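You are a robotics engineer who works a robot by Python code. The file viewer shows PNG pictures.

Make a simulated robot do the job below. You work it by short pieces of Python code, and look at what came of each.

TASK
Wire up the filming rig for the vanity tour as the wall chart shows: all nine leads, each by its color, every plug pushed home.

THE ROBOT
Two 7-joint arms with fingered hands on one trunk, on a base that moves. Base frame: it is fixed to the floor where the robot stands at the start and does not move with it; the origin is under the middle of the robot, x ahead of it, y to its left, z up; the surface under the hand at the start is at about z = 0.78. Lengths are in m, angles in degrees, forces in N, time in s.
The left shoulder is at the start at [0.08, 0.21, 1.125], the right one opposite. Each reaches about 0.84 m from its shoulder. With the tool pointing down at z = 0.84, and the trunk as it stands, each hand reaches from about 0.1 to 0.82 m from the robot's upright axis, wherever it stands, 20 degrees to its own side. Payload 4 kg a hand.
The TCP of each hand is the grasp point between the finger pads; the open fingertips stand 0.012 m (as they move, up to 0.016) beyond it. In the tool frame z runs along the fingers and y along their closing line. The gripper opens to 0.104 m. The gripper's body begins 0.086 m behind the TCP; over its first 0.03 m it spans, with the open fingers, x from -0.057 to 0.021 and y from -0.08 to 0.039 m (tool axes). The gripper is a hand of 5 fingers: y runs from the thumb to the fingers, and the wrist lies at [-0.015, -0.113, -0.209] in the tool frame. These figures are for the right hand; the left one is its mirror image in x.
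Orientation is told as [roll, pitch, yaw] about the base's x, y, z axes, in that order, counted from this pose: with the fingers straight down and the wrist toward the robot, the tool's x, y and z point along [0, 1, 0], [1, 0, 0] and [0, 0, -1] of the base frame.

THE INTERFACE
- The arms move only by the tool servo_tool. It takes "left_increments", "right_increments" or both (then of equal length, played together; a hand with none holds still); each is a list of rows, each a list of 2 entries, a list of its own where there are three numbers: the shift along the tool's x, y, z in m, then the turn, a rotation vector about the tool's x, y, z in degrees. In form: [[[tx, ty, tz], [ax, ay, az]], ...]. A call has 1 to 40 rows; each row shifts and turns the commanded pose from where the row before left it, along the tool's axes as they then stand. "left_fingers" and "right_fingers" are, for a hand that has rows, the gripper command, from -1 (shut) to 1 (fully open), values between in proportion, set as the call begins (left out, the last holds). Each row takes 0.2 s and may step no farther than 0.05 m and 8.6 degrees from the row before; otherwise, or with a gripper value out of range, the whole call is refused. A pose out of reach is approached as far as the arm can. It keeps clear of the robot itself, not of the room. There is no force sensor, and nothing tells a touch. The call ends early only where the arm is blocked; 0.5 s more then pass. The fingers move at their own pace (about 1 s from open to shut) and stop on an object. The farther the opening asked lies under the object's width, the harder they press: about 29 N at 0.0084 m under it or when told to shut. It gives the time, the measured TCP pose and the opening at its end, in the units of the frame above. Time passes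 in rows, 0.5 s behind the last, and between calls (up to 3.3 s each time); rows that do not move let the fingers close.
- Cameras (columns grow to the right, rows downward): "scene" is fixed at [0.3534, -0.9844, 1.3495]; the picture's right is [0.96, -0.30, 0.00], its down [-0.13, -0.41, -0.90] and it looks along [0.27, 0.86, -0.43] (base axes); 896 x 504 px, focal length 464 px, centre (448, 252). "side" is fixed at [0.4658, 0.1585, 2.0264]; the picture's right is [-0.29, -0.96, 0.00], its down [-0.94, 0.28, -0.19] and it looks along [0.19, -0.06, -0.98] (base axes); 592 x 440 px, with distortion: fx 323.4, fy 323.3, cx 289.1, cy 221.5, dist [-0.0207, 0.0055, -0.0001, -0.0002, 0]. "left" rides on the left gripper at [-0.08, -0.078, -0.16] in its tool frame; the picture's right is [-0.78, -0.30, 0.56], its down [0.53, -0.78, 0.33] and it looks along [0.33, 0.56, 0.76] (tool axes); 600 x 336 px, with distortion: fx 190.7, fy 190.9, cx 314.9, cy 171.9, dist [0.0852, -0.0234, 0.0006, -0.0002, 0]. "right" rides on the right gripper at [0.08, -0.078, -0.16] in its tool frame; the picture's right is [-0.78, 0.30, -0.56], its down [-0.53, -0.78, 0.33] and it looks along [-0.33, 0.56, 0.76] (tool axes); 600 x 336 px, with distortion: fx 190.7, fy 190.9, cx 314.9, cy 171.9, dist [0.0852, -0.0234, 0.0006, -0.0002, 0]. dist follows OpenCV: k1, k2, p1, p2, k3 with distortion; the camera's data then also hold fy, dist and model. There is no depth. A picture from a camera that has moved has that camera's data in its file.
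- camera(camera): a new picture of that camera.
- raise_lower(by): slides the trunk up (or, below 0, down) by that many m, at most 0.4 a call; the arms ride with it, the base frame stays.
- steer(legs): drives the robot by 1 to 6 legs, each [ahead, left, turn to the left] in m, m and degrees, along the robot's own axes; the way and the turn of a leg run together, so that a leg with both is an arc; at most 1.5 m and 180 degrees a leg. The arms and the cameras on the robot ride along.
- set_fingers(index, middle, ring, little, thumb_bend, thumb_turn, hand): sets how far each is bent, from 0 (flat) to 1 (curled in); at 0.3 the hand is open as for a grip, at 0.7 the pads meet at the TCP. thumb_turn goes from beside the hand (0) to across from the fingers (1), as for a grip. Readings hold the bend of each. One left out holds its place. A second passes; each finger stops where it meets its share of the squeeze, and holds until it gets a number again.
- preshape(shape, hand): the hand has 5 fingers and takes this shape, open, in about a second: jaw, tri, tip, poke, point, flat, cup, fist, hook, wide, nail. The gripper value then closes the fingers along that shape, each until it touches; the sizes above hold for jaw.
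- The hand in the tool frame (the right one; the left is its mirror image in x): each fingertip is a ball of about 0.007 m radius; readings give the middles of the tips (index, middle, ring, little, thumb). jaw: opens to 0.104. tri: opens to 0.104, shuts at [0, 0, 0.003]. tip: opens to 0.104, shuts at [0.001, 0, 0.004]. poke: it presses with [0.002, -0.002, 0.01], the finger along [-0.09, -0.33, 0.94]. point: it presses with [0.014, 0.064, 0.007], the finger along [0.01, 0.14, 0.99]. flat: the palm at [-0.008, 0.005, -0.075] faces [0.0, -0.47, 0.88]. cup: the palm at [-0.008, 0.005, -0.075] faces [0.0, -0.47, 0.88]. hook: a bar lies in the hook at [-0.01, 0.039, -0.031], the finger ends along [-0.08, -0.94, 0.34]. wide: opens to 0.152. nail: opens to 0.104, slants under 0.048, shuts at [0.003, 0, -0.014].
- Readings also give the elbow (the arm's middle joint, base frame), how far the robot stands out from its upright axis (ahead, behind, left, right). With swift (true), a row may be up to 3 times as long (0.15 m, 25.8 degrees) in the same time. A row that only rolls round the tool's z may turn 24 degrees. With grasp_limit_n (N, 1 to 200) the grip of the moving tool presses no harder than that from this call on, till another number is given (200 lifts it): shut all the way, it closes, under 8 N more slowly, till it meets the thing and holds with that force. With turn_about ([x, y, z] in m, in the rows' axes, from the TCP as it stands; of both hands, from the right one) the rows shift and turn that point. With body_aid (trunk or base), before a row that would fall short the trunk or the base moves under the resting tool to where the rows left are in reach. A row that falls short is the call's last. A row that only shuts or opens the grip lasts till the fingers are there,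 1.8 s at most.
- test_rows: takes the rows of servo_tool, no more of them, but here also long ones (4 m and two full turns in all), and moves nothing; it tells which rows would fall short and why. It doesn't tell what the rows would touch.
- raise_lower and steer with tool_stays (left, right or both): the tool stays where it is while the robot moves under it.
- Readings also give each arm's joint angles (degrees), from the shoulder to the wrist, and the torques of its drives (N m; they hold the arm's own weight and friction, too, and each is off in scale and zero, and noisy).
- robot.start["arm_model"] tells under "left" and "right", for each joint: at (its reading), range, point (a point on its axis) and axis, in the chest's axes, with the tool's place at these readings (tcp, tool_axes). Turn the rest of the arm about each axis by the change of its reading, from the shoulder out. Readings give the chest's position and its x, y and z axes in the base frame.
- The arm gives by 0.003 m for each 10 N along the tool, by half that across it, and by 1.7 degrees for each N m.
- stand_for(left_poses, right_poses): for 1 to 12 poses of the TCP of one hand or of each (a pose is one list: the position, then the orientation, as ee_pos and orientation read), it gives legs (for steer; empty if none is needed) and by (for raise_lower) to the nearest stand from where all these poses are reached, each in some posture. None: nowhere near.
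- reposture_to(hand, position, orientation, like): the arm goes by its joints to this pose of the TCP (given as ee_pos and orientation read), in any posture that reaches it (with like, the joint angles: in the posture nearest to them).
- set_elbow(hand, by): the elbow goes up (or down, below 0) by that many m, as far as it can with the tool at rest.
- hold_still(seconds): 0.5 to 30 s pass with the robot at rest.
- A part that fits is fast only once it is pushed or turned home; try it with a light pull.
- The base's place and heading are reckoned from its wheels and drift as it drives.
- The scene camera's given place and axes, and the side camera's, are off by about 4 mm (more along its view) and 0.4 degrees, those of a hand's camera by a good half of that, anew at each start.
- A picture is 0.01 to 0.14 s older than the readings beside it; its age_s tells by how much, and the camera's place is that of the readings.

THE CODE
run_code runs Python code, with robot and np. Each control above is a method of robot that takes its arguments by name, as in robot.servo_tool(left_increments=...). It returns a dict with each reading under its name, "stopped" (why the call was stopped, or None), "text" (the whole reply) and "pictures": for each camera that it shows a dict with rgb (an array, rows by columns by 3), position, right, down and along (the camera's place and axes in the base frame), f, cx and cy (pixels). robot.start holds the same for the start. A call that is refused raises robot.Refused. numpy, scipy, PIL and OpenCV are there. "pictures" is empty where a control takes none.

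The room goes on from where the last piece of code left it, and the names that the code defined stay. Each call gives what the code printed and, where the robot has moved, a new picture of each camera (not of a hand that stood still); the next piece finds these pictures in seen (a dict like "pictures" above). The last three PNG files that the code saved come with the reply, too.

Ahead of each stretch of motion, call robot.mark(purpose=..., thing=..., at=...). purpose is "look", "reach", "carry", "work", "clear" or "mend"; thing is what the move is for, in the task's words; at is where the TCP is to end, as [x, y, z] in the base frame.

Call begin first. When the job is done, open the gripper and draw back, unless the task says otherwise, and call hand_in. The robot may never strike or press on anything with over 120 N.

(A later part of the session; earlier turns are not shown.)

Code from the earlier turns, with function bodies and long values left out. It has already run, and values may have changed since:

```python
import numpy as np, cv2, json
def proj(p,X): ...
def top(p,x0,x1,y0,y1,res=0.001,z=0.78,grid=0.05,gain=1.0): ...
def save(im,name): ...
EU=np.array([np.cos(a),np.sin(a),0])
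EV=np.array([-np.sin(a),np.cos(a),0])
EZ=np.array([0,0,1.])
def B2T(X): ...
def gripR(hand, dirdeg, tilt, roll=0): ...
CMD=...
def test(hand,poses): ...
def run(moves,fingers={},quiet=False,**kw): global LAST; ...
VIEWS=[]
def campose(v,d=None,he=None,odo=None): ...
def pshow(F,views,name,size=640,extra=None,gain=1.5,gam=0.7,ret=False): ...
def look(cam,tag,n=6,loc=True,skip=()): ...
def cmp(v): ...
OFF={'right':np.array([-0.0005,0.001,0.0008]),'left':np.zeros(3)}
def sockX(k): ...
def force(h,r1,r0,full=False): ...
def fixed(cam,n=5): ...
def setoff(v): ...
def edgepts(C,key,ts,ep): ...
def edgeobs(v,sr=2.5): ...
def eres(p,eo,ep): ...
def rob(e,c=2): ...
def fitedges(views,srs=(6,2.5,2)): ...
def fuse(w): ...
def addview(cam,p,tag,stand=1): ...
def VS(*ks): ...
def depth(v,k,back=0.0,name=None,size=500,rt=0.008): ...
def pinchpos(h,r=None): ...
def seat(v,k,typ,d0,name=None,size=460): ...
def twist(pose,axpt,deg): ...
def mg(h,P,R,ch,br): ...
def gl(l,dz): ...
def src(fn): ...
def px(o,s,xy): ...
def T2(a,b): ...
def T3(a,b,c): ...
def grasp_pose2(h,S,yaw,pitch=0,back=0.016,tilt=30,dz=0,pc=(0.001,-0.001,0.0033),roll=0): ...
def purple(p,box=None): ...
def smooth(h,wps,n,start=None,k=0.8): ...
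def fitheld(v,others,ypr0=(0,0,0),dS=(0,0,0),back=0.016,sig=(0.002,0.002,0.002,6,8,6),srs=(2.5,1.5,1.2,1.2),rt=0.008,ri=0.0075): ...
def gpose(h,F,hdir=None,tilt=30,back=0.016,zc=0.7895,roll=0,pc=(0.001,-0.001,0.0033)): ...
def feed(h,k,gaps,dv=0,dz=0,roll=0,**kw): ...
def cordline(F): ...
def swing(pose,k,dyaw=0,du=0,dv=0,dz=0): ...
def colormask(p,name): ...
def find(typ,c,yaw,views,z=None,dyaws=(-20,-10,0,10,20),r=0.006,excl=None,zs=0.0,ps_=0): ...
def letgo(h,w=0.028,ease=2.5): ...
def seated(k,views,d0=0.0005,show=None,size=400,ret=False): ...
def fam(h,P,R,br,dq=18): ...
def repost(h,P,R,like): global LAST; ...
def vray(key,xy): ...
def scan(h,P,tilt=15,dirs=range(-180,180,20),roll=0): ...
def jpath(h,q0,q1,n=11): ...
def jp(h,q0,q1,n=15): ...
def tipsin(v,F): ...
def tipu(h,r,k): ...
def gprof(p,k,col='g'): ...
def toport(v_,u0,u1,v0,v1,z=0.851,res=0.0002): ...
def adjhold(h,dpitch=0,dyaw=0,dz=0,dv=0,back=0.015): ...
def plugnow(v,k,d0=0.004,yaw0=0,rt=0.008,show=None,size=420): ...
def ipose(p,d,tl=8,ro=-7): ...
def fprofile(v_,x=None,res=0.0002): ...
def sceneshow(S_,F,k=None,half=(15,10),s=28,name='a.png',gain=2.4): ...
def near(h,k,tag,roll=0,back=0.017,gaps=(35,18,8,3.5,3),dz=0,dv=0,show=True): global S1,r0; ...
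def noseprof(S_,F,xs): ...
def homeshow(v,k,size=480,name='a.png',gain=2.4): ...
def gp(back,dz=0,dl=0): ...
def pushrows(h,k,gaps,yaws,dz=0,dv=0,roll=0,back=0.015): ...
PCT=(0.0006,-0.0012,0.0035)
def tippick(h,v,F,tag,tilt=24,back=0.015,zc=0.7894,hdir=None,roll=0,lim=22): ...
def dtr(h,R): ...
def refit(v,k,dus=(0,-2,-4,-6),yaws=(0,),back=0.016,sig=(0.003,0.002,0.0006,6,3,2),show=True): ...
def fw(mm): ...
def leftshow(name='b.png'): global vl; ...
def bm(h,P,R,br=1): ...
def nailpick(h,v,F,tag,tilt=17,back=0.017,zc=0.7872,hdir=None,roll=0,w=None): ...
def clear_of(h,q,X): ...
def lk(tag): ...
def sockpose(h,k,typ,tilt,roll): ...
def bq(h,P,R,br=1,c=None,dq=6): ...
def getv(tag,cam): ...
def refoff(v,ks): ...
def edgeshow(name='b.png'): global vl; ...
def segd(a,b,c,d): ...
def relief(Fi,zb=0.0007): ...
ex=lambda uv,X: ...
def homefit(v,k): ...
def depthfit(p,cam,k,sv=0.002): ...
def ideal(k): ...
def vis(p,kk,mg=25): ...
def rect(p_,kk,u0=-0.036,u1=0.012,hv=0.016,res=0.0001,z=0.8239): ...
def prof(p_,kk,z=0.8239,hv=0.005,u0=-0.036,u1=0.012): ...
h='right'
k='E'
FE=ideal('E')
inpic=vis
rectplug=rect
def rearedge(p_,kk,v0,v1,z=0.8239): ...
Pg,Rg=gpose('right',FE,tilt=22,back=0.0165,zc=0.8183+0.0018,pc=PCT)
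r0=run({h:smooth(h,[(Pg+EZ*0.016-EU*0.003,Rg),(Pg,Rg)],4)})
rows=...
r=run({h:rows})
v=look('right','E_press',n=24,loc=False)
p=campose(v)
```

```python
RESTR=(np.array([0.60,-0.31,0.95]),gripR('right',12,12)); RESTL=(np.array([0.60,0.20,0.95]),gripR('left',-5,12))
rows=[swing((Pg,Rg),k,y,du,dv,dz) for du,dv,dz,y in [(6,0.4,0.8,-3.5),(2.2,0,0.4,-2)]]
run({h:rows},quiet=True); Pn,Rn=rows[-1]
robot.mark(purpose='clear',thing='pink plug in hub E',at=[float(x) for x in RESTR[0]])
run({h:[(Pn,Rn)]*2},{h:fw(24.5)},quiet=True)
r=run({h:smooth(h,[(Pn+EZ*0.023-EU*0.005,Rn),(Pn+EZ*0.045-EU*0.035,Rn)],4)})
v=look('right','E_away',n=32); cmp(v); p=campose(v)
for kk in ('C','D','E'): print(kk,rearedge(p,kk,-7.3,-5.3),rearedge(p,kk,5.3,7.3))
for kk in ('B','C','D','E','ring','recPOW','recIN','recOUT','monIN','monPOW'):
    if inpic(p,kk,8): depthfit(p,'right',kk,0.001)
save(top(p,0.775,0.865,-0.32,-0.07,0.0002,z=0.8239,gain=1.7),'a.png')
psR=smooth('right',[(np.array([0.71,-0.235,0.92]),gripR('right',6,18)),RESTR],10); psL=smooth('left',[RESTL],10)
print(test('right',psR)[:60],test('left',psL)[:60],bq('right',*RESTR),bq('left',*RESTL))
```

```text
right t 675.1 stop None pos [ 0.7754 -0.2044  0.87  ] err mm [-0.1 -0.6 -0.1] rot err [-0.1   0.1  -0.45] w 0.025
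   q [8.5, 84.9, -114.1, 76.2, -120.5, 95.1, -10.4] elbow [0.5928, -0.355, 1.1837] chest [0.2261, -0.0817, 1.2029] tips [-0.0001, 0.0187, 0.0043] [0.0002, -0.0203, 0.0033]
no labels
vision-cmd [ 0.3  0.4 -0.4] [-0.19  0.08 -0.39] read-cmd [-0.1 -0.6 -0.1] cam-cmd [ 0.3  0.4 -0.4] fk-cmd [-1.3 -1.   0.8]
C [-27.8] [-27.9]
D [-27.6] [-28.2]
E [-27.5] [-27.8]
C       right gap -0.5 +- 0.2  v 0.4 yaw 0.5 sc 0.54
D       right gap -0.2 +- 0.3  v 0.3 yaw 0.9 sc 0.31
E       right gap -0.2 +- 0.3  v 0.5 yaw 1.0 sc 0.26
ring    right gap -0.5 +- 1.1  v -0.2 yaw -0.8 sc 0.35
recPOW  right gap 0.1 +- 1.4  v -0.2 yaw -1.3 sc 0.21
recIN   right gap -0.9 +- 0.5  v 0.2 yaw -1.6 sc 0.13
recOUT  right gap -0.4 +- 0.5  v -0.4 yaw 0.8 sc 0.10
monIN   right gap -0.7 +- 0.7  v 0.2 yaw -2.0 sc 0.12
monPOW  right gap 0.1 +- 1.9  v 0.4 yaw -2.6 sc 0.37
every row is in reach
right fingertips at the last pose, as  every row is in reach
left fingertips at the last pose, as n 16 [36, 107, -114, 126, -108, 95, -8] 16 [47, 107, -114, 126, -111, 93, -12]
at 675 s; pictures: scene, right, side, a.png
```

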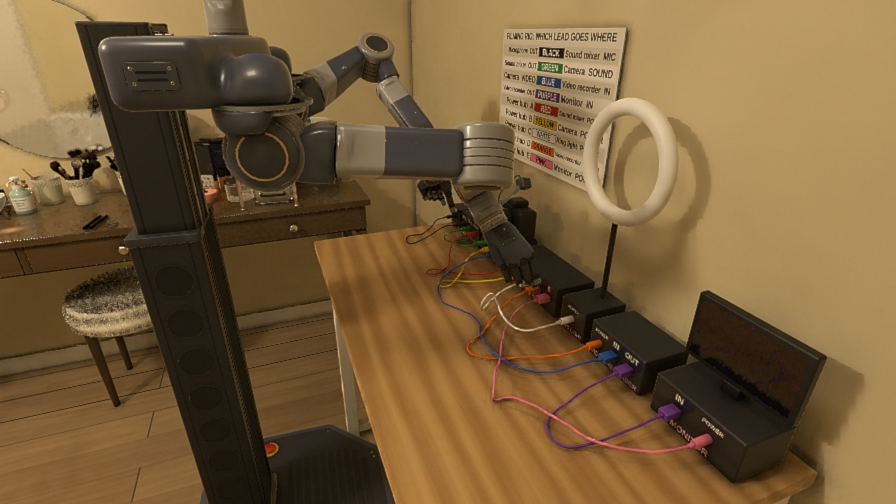

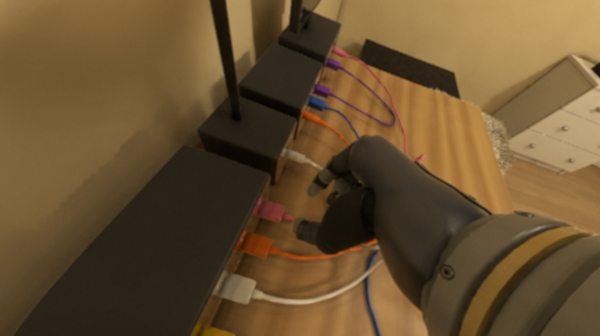

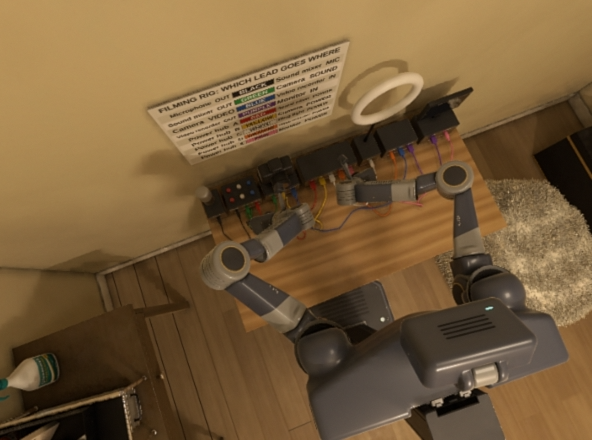

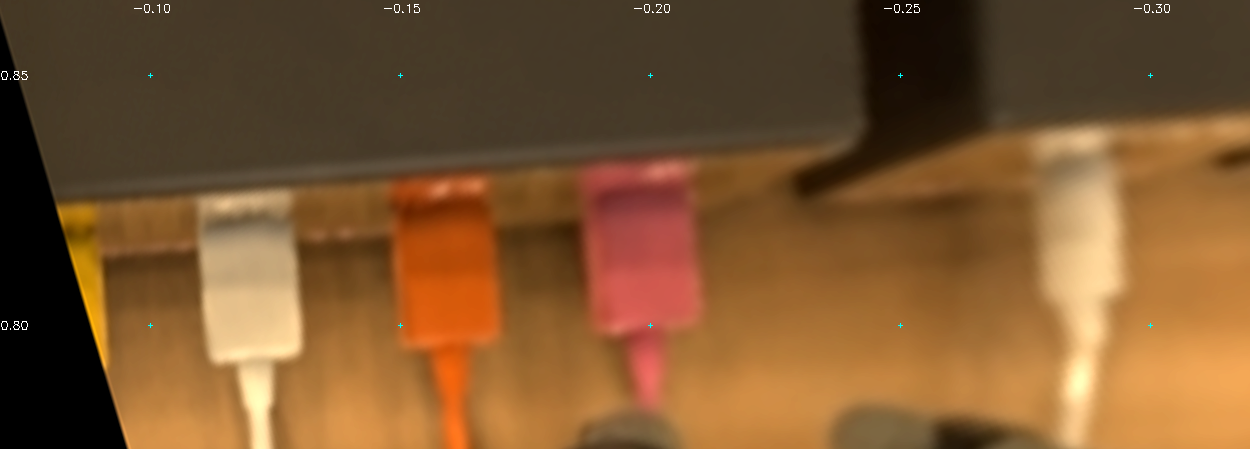

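```python
robot.mark(purpose='clear',thing='filming rig',at=[float(x) for x in RESTR[0]])
r=run({'right':psR,'left':psL},{'right':1,'left':1})
SCN=fixed('scene',24); SID=fixed('side',16)
vr=look('right','endR',n=24); vl=look('left','endL',n=24); pr=campose(vr); pl=campose(vl)
for kk in ('mic','mixMIC','mixOUT','mixPOW','camSND','camPOW','camVID'):
    if inpic(pl,kk,8): depthfit(pl,'left',kk,0.001)
for kk in ('camPOW','camVID','A','B','C','D','E','ring','recPOW','recIN','recOUT','monIN','monPOW'): depthfit(SCN,'scene',kk,0.0005)
g=lambda I,s: cv2.resize(np.clip(255*(I/255*1.5)**0.85,0,255).astype(np.uint8),None,fx=s,fy=s,interpolation=cv2.INTER_CUBIC)
save(g(SCN['f32'][190:480,400:780],3.4),'a.png'); save(g(SID['f32'][30:260,130:490],3.6),'b.png'); save(g(pl['f32'][0:336,250:600],3),'c.png')
```

```text
right t 677.9 stop None pos [ 0.6006 -0.3098  0.9482] err mm [ 0.6  0.2 -1.8] rot err [-0.02  0.1  -0.3 ] w 0.0988
   q [37.2, 103.8, -110.9, 126.1, -109.6, 99.1, -8.6] elbow [0.5188, -0.4798, 1.2761] chest [0.2247, -0.082, 1.1982] tips [0.0, 0.0582, 0.0016] [0.0006, -0.0593, 0.0009]
left t 677.9 stop None pos [0.6    0.1987 0.9493] err mm [ 0.  -1.3 -0.7] rot err [0.21 0.08 0.3 ] w 0.0983
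   q [49.7, 101.4, -109.4, 126.1, -113.6, 100.3, -13.3] elbow [0.4779, 0.3652, 1.2627] chest [0.2247, -0.082, 1.1982] tips [-0.0005, 0.0573, 0.0027] [0.0002, -0.0605, 0.0012]
loc right endR ['E', 'ring', 'recPOW', 'recIN', 'recOUT', 'monIN', 'monPOW'] rms 0.10 d [-0.2  1.   0.1] [-0.02  0.   -0.01] sd [0.48 0.41 0.44]
loc left endL ['mic', 'mixMIC', 'mixOUT', 'mixPOW', 'camSND'] rms 0.05 d [-0.1  0.2 -2.3] [ 0.01  0.07 -0.07] sd [0.49 0.46 0.43]
mic     left  gap -0.3 +- 1.2  v -0.2 yaw 0.1 sc 0.16
mixMIC  left  gap -0.3 +- 1.0  v -0.3 yaw 0.8 sc 0.21
mixOUT  left  gap -0.5 +- 0.9  v 0.1 yaw 0.5 sc 0.26
mixPOW  left  gap -0.1 +- 0.8  v -0.2 yaw 1.0 sc 0.39
camSND  left  gap -0.7 +- 0.9  v -0.2 yaw -1.0 sc 0.46
camPOW  left  gap 0.5 +- 0.5  v 0.2 yaw 1.2 sc 0.63
camPOW  scene gap 0.1 +- 2.0  v -0.0 yaw 0.5 sc 0.31
camVID  scene gap 1.0 +- 1.2  v 0.1 yaw -0.9 sc 0.25
A       scene gap 0.2 +- 1.1  v 0.0 yaw -0.8 sc 0.26
B       scene gap 0.2 +- 1.0  v 0.0 yaw -0.8 sc 0.48
C       scene gap 0.4 +- 1.0  v 0.0 yaw -0.7 sc 0.35
D       scene gap 0.9 +- 0.9  v 0.1 yaw -0.6 sc 0.24
E       scene gap -0.3 +- 0.9  v 0.0 yaw -0.5 sc 0.28
ring    scene gap 0.5 +- 1.7  v -0.0 yaw 0.7 sc 0.44
recPOW  scene gap 0.1 +- 1.4  v 0.1 yaw -2.1 sc 0.37
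recIN   scene gap 0.5 +- 0.7  v 0.1 yaw -1.3 sc 0.32
recOUT  scene gap 0.4 +- 0.7  v 0.1 yaw 0.7 sc 0.31
monIN   scene gap 0.9 +- 0.7  v 0.0 yaw -0.3 sc 0.39
monPOW  scene gap 0.9 +- 1.2  v 0.1 yaw -1.4 sc 0.54
at 678 s; pictures: scene, right, left, side, a.png, b.png, c.png
```

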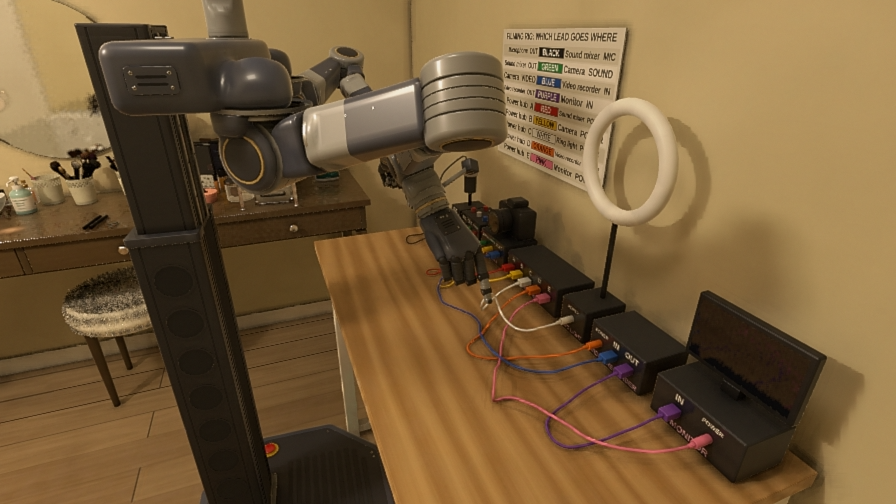

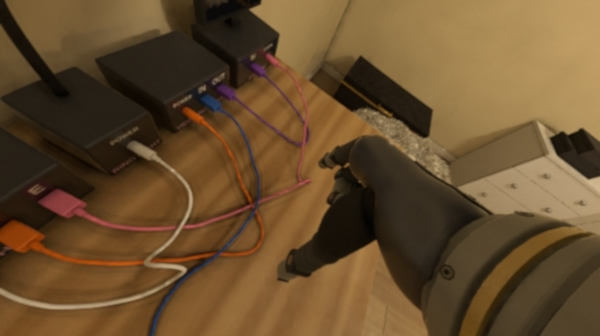

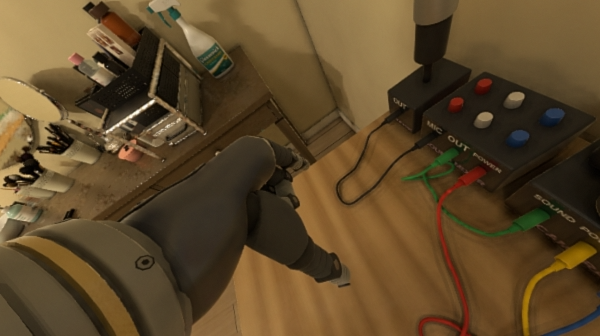

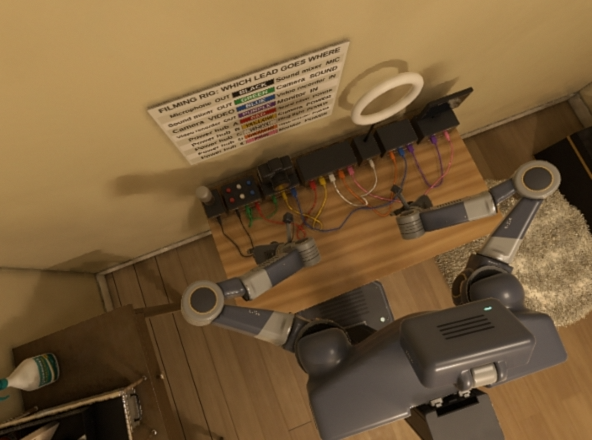

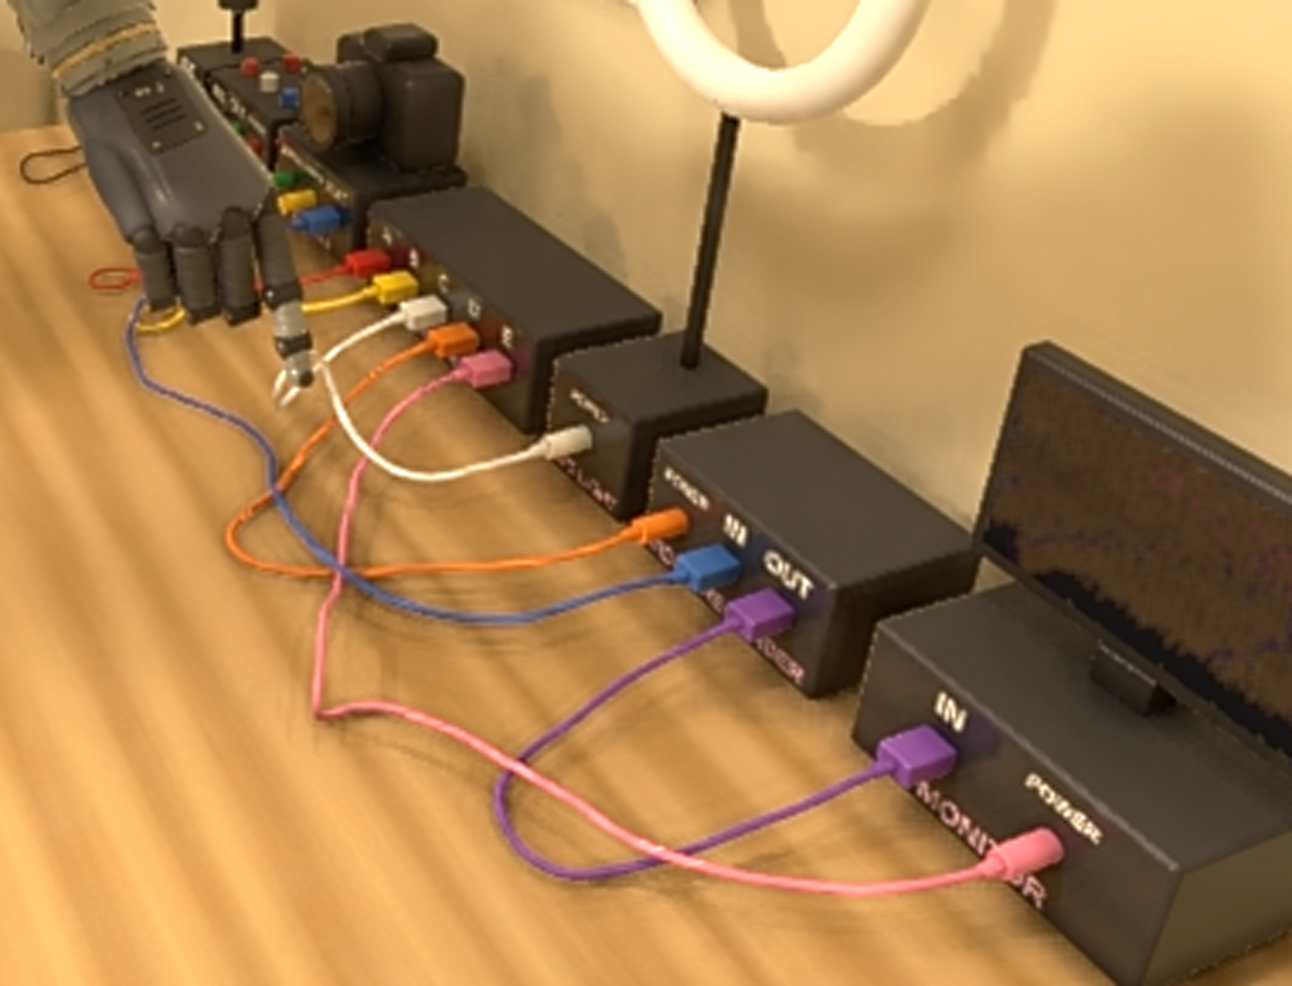

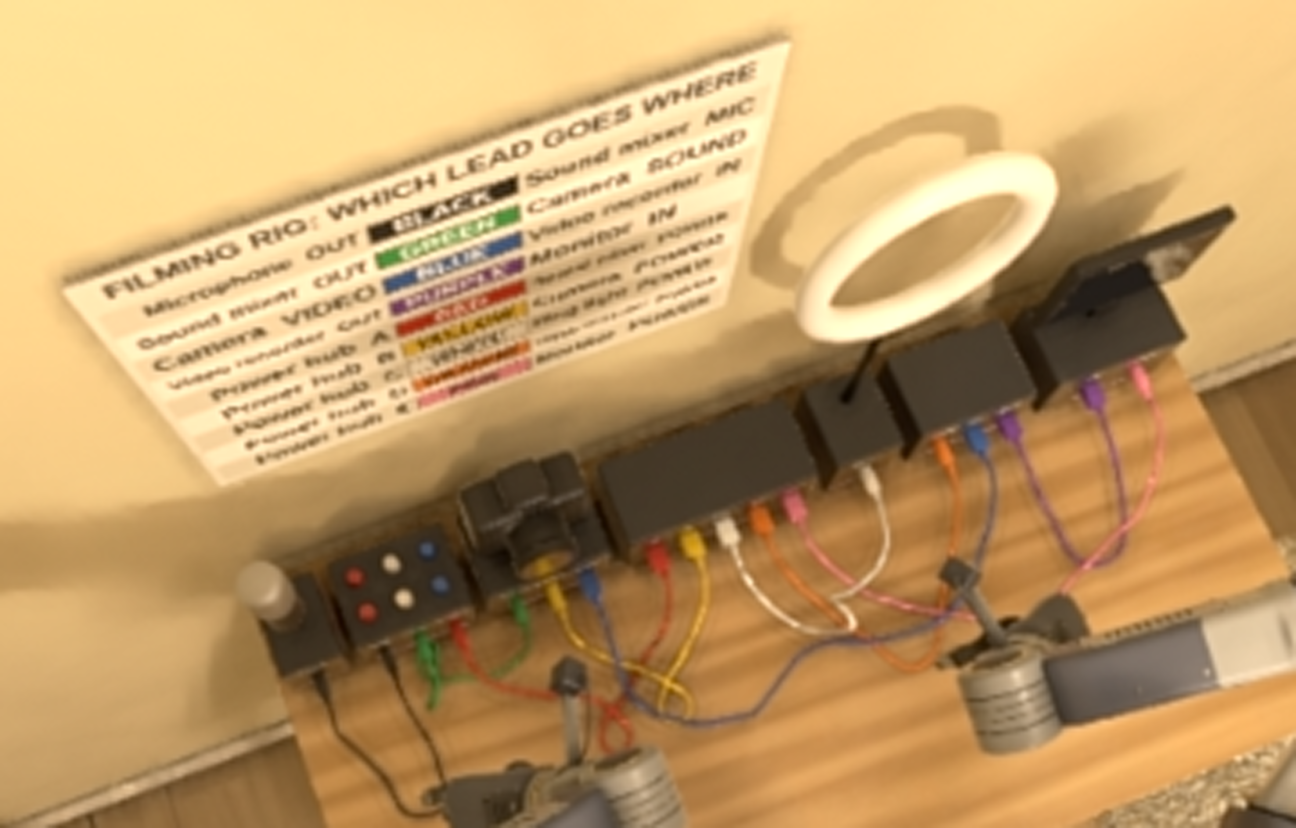

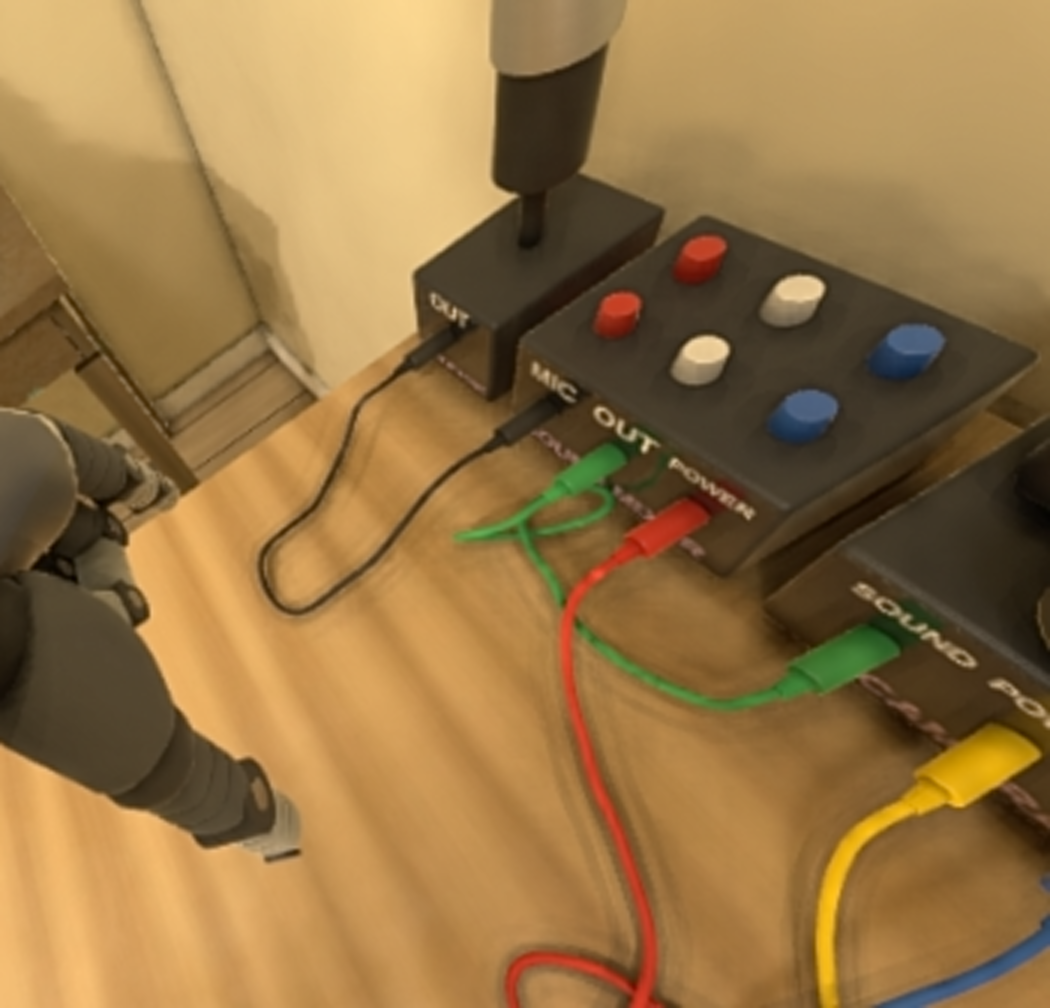

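```python
p_=campose(VIEWS[192]); print(VIEWS[192]['tag'])
for kk in ('camVID','A'): print(kk,rearedge(p_,kk,-7.3,-5.3),rearedge(p_,kk,5.3,7.3))
print('camPOW',rearedge(p_,'camPOW',-5.2,-4.4,z=0.8205),rearedge(p_,'camPOW',4.4,5.2,z=0.8205))
for x in VIEWS:
    if x['tag'] in ('b1_standoff','b1_mouth','b1_rel','E_hover','E_away','endR'):
        p_=campose(x); print('--',x['tag'],np.round(B2T(p_['position']),3))
        for kk in ('recPOW','recIN','recOUT','monIN','monPOW'):
            if inpic(p_,kk,8) and not (kk=='recIN' and x['tag'] in ('b1_standoff','b1_mouth')): depthfit(p_,'right',kk,0.001)
x=[x for x in VIEWS if x['tag']=='b1_rel'][-1]; p_=campose(x)
save(np.hstack([rectplug(p_,kk,z=0.8238,hv=0.02) for kk in ('recIN','recOUT','monIN')]),'a.png')
save(np.hstack([pshow(ideal(kk),[('scene',SCN)],None,400,gain=2.0,ret=True) for kk in ('camVID','monIN','monPOW')]),'b.png')
```

```text
b2_rel2
camVID [-30.] [-29.7]
A [-28.6] [-28.6]
camPOW [-28.8] [-29.5]
-- b1_standoff [ 0.754 -0.407  1.004]
recPOW  right gap 0.3 +- 0.4  v 0.3 yaw -1.0 sc 0.30
recOUT  right gap -0.0 +- 0.2  v -0.0 yaw -2.2 sc 0.07
monIN   right gap 0.2 +- 0.4  v -0.6 yaw -1.5 sc 0.14
monPOW  right gap -0.5 +- 2.6  v -0.7 yaw 5.7 sc 0.40
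-- b1_mouth [ 0.792 -0.404  1.004]
recPOW  right gap 0.8 +- 0.4  v -0.0 yaw -0.7 sc 0.32
recOUT  right gap 0.5 +- 0.3  v -0.4 yaw -2.0 sc 0.23
monIN   right gap 0.8 +- 0.3  v -1.0 yaw -1.2 sc 0.18
monPOW  right gap -0.4 +- 2.0  v -1.4 yaw 5.5 sc 0.41
-- b1_rel [ 0.771 -0.403  1.042]
recPOW  right gap 0.5 +- 0.5  v 0.6 yaw -1.4 sc 0.31
recIN   right gap 0.4 +- 0.2  v 0.5 yaw -0.4 sc 0.14
recOUT  right gap 0.3 +- 0.3  v 0.0 yaw 1.4 sc 0.12
monIN   right gap -0.0 +- 0.4  v -0.2 yaw -2.3 sc 0.12
monPOW  right gap 0.3 +- 2.0  v -0.2 yaw 0.6 sc 0.43
-- E_hover [ 0.794 -0.182  1.035]
recPOW  right gap -0.2 +- 1.7  v 0.2 yaw -0.4 sc 0.35
recIN   right gap -0.3 +- 0.4  v 0.6 yaw -2.4 sc 0.15
recOUT  right gap -0.3 +- 0.5  v -0.2 yaw 0.3 sc 0.09
monIN   right gap 0.3 +- 0.7  v 0.5 yaw -3.5 sc 0.15
monPOW  right gap -0.3 +- 1.8  v 0.7 yaw -3.7 sc 0.32
-- E_away [ 0.774 -0.182  1.048]
recPOW  right gap 0.1 +- 1.4  v -0.2 yaw -1.3 sc 0.21
recIN   right gap -0.9 +- 0.5  v 0.2 yaw -1.6 sc 0.13
recOUT  right gap -0.4 +- 0.5  v -0.4 yaw 0.8 sc 0.10
monIN   right gap -0.7 +- 0.7  v 0.2 yaw -2.0 sc 0.12
monPOW  right gap 0.1 +- 1.9  v 0.4 yaw -2.6 sc 0.37
-- endR [ 0.608 -0.268  1.122]
recPOW  right gap 0.2 +- 1.0  v -0.0 yaw -0.5 sc 0.22
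recIN   right gap -0.0 +- 0.5  v -0.5 yaw 0.2 sc 0.12
recOUT  right gap -0.2 +- 0.6  v -0.6 yaw 2.2 sc 0.14
monIN   right gap 0.4 +- 0.7  v -0.3 yaw -0.2 sc 0.17
monPOW  right gap -0.5 +- 2.0  v -0.2 yaw -0.6 sc 0.16
at 678 s; pictures: a.png, b.png
```

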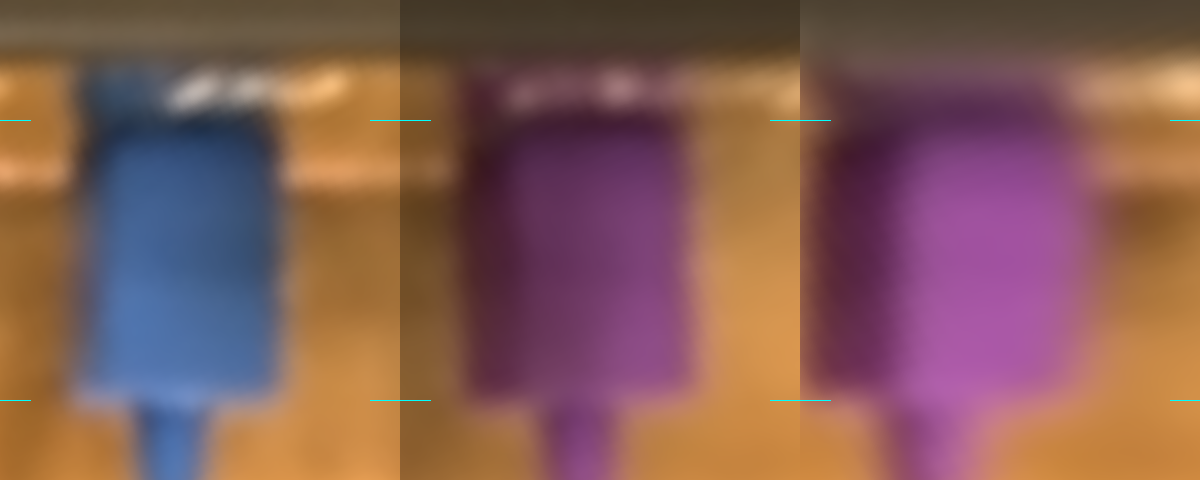

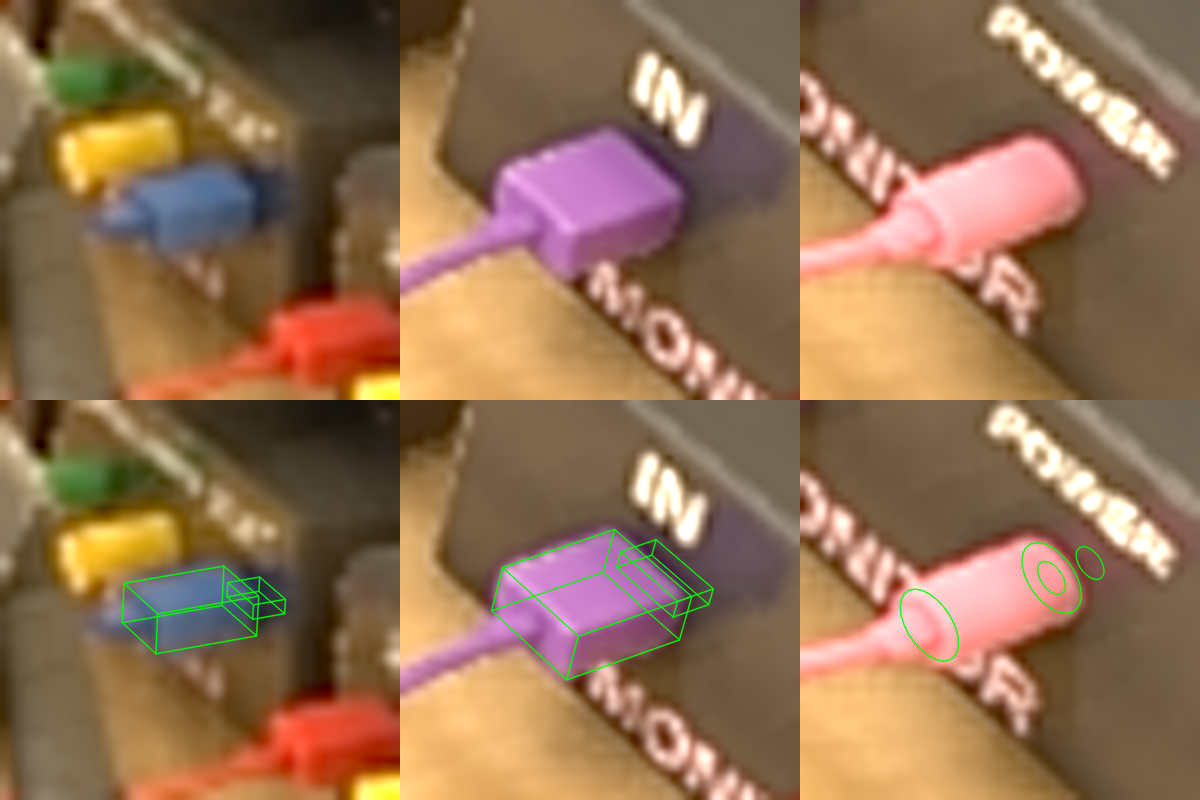

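```python
def prof2(p_,kk,v0,v1,z=0.8239,u0=-0.036,u1=-0.020):
    us=np.arange(u0,u1,0.0001); vs_=np.linspace(v0,v1,11)*1e-3; X=sockX(kk)[None,None]+us[:,None,None]*EU+vs_[None,:,None]*EV; X[...,2]=z
    uv=proj(p_,X.reshape(-1,3)).reshape(len(us),len(vs_),2).astype(np.float32)
    return us*1e3,cv2.remap(np.ascontiguousarray(p_['f32']),uv[...,0],uv[...,1],cv2.INTER_CUBIC).mean(1)
TG={x['tag']:x for x in VIEWS}
rows=[]
for t in ('b2_in2','b2_home','b2_pull','b2_rel','b2_rel2'):
    p_=campose(TG[t]); print(t,np.round(B2T(p_['position']-sockX('camVID'))*1e3),'blue',rearedge(p_,'camVID',5.3,7.3),'red',rearedge(p_,'A',5.3,7.3),rearedge(p_,'A',-7.3,-5.3))
for t in ('b2_home','b2_pull','b2_rel2'):
    p_=campose(TG[t])
    us=np.arange(0.012,-0.042,-0.0001); vs_=np.arange(0.055,-0.10,-0.0001); X=sockX('camVID')[None,None]+us[:,None,None]*EU+vs_[None,:,None]*EV; X[...,2]=0.8239
    uv=proj(p_,X.reshape(-1,3)).reshape(len(us),len(vs_),2).astype(np.float32)
    im=cv2.remap(np.ascontiguousarray(p_['f32']),uv[...,0],uv[...,1],cv2.INTER_CUBIC); im=np.ascontiguousarray(np.clip(255*(np.clip(im,0,255)/255*2.4)**0.8,0,255).astype(np.uint8))
    for uu in (0,-0.028):
        y=int(round((0.012-uu)/0.0001))
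        for x0 in range(0,im.shape[1],24): cv2.line(im,(x0,y),(x0+6,y),(0,255,255),1)
    rows.append(im[20:470])
save(np.vstack(rows),'a.png')
```

```text
b2_in2 [  0. -78. 185.] blue [-32.5] red [-27.9] [-27.6]
b2_home [ 12. -77. 184.] blue [-28.2] red [-27.9] [-28.1]
b2_pull [  2. -78. 182.] blue [-27.4] red [-27.2] [-27.3]
b2_rel [-42. -75. 221.] blue [-29.6] red [-28.6] [-28.6]
b2_rel2 [-42. -75. 221.] blue [-29.7] red [-28.6] [-28.6]
at 678 s; pictures: a.png
```

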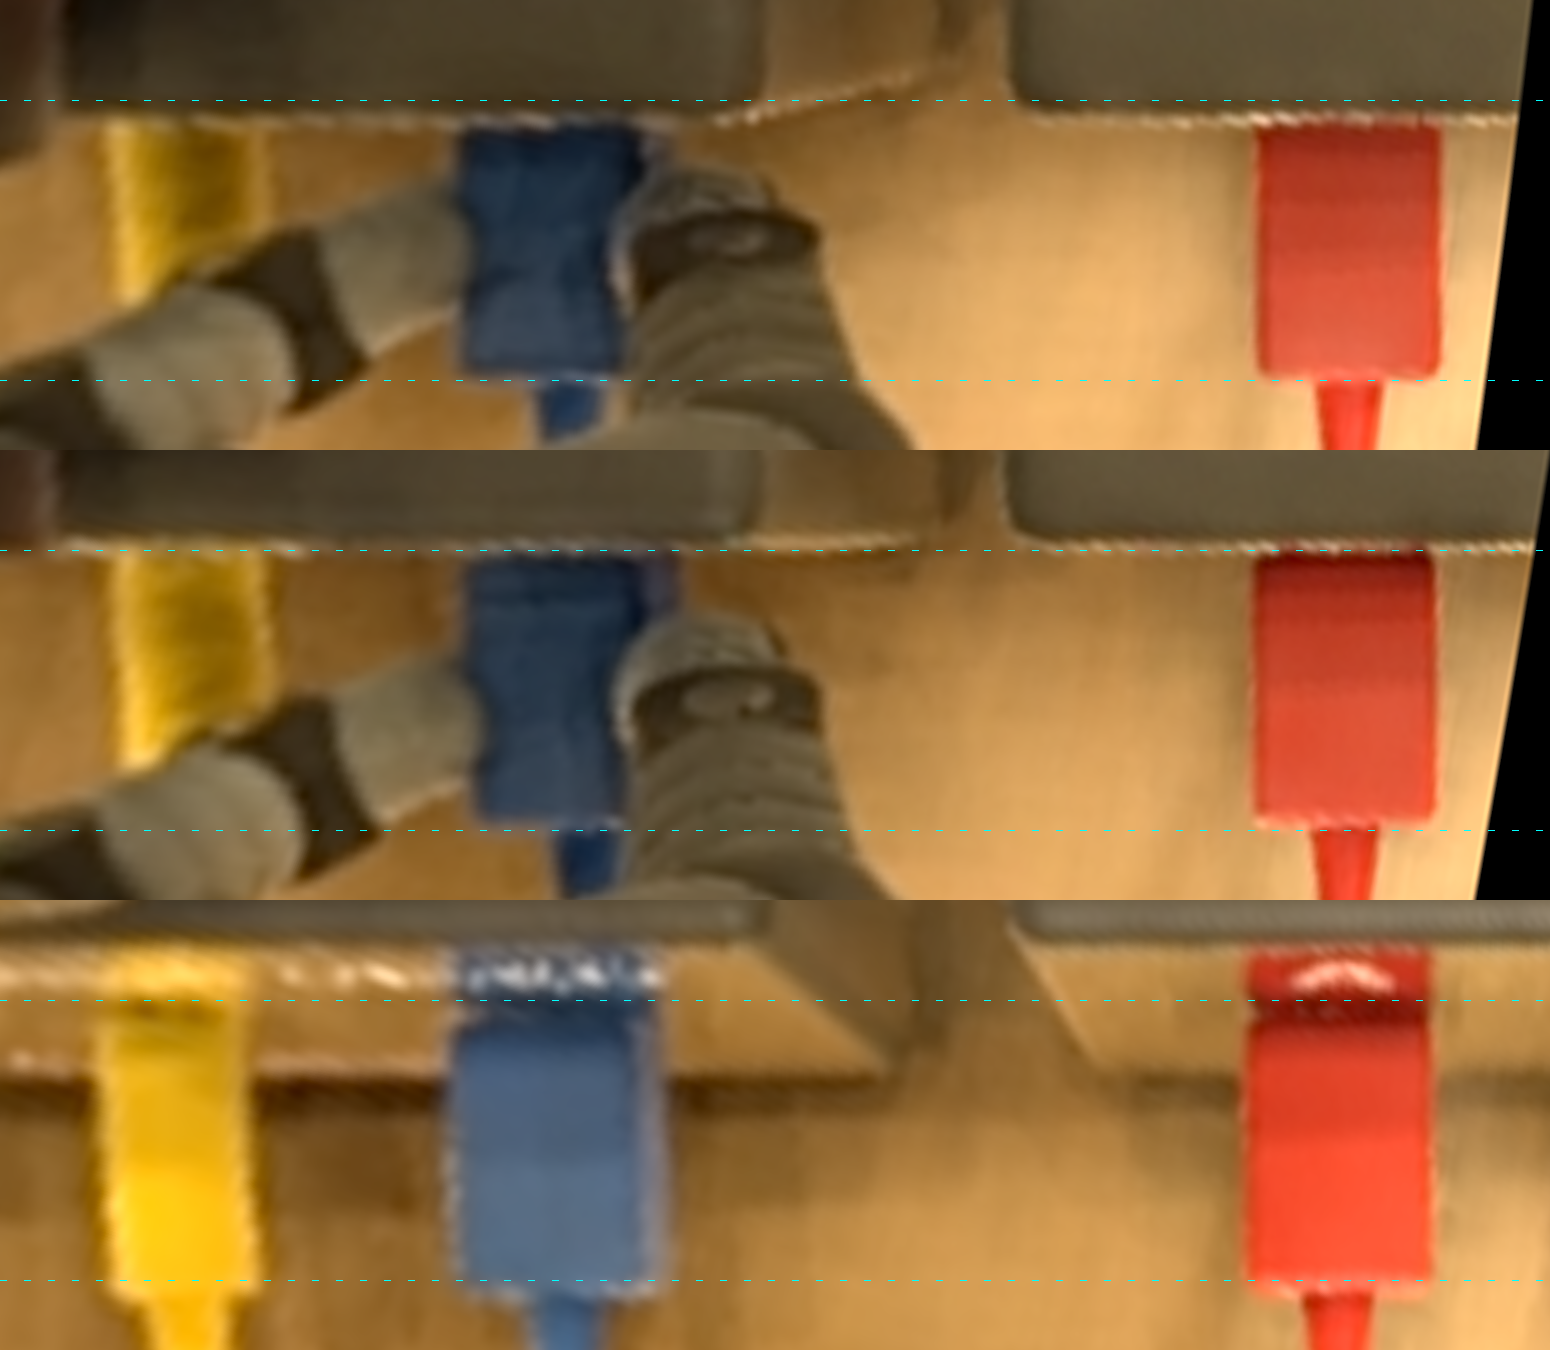

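Request:
hand_in()

```text
Handed in.
```

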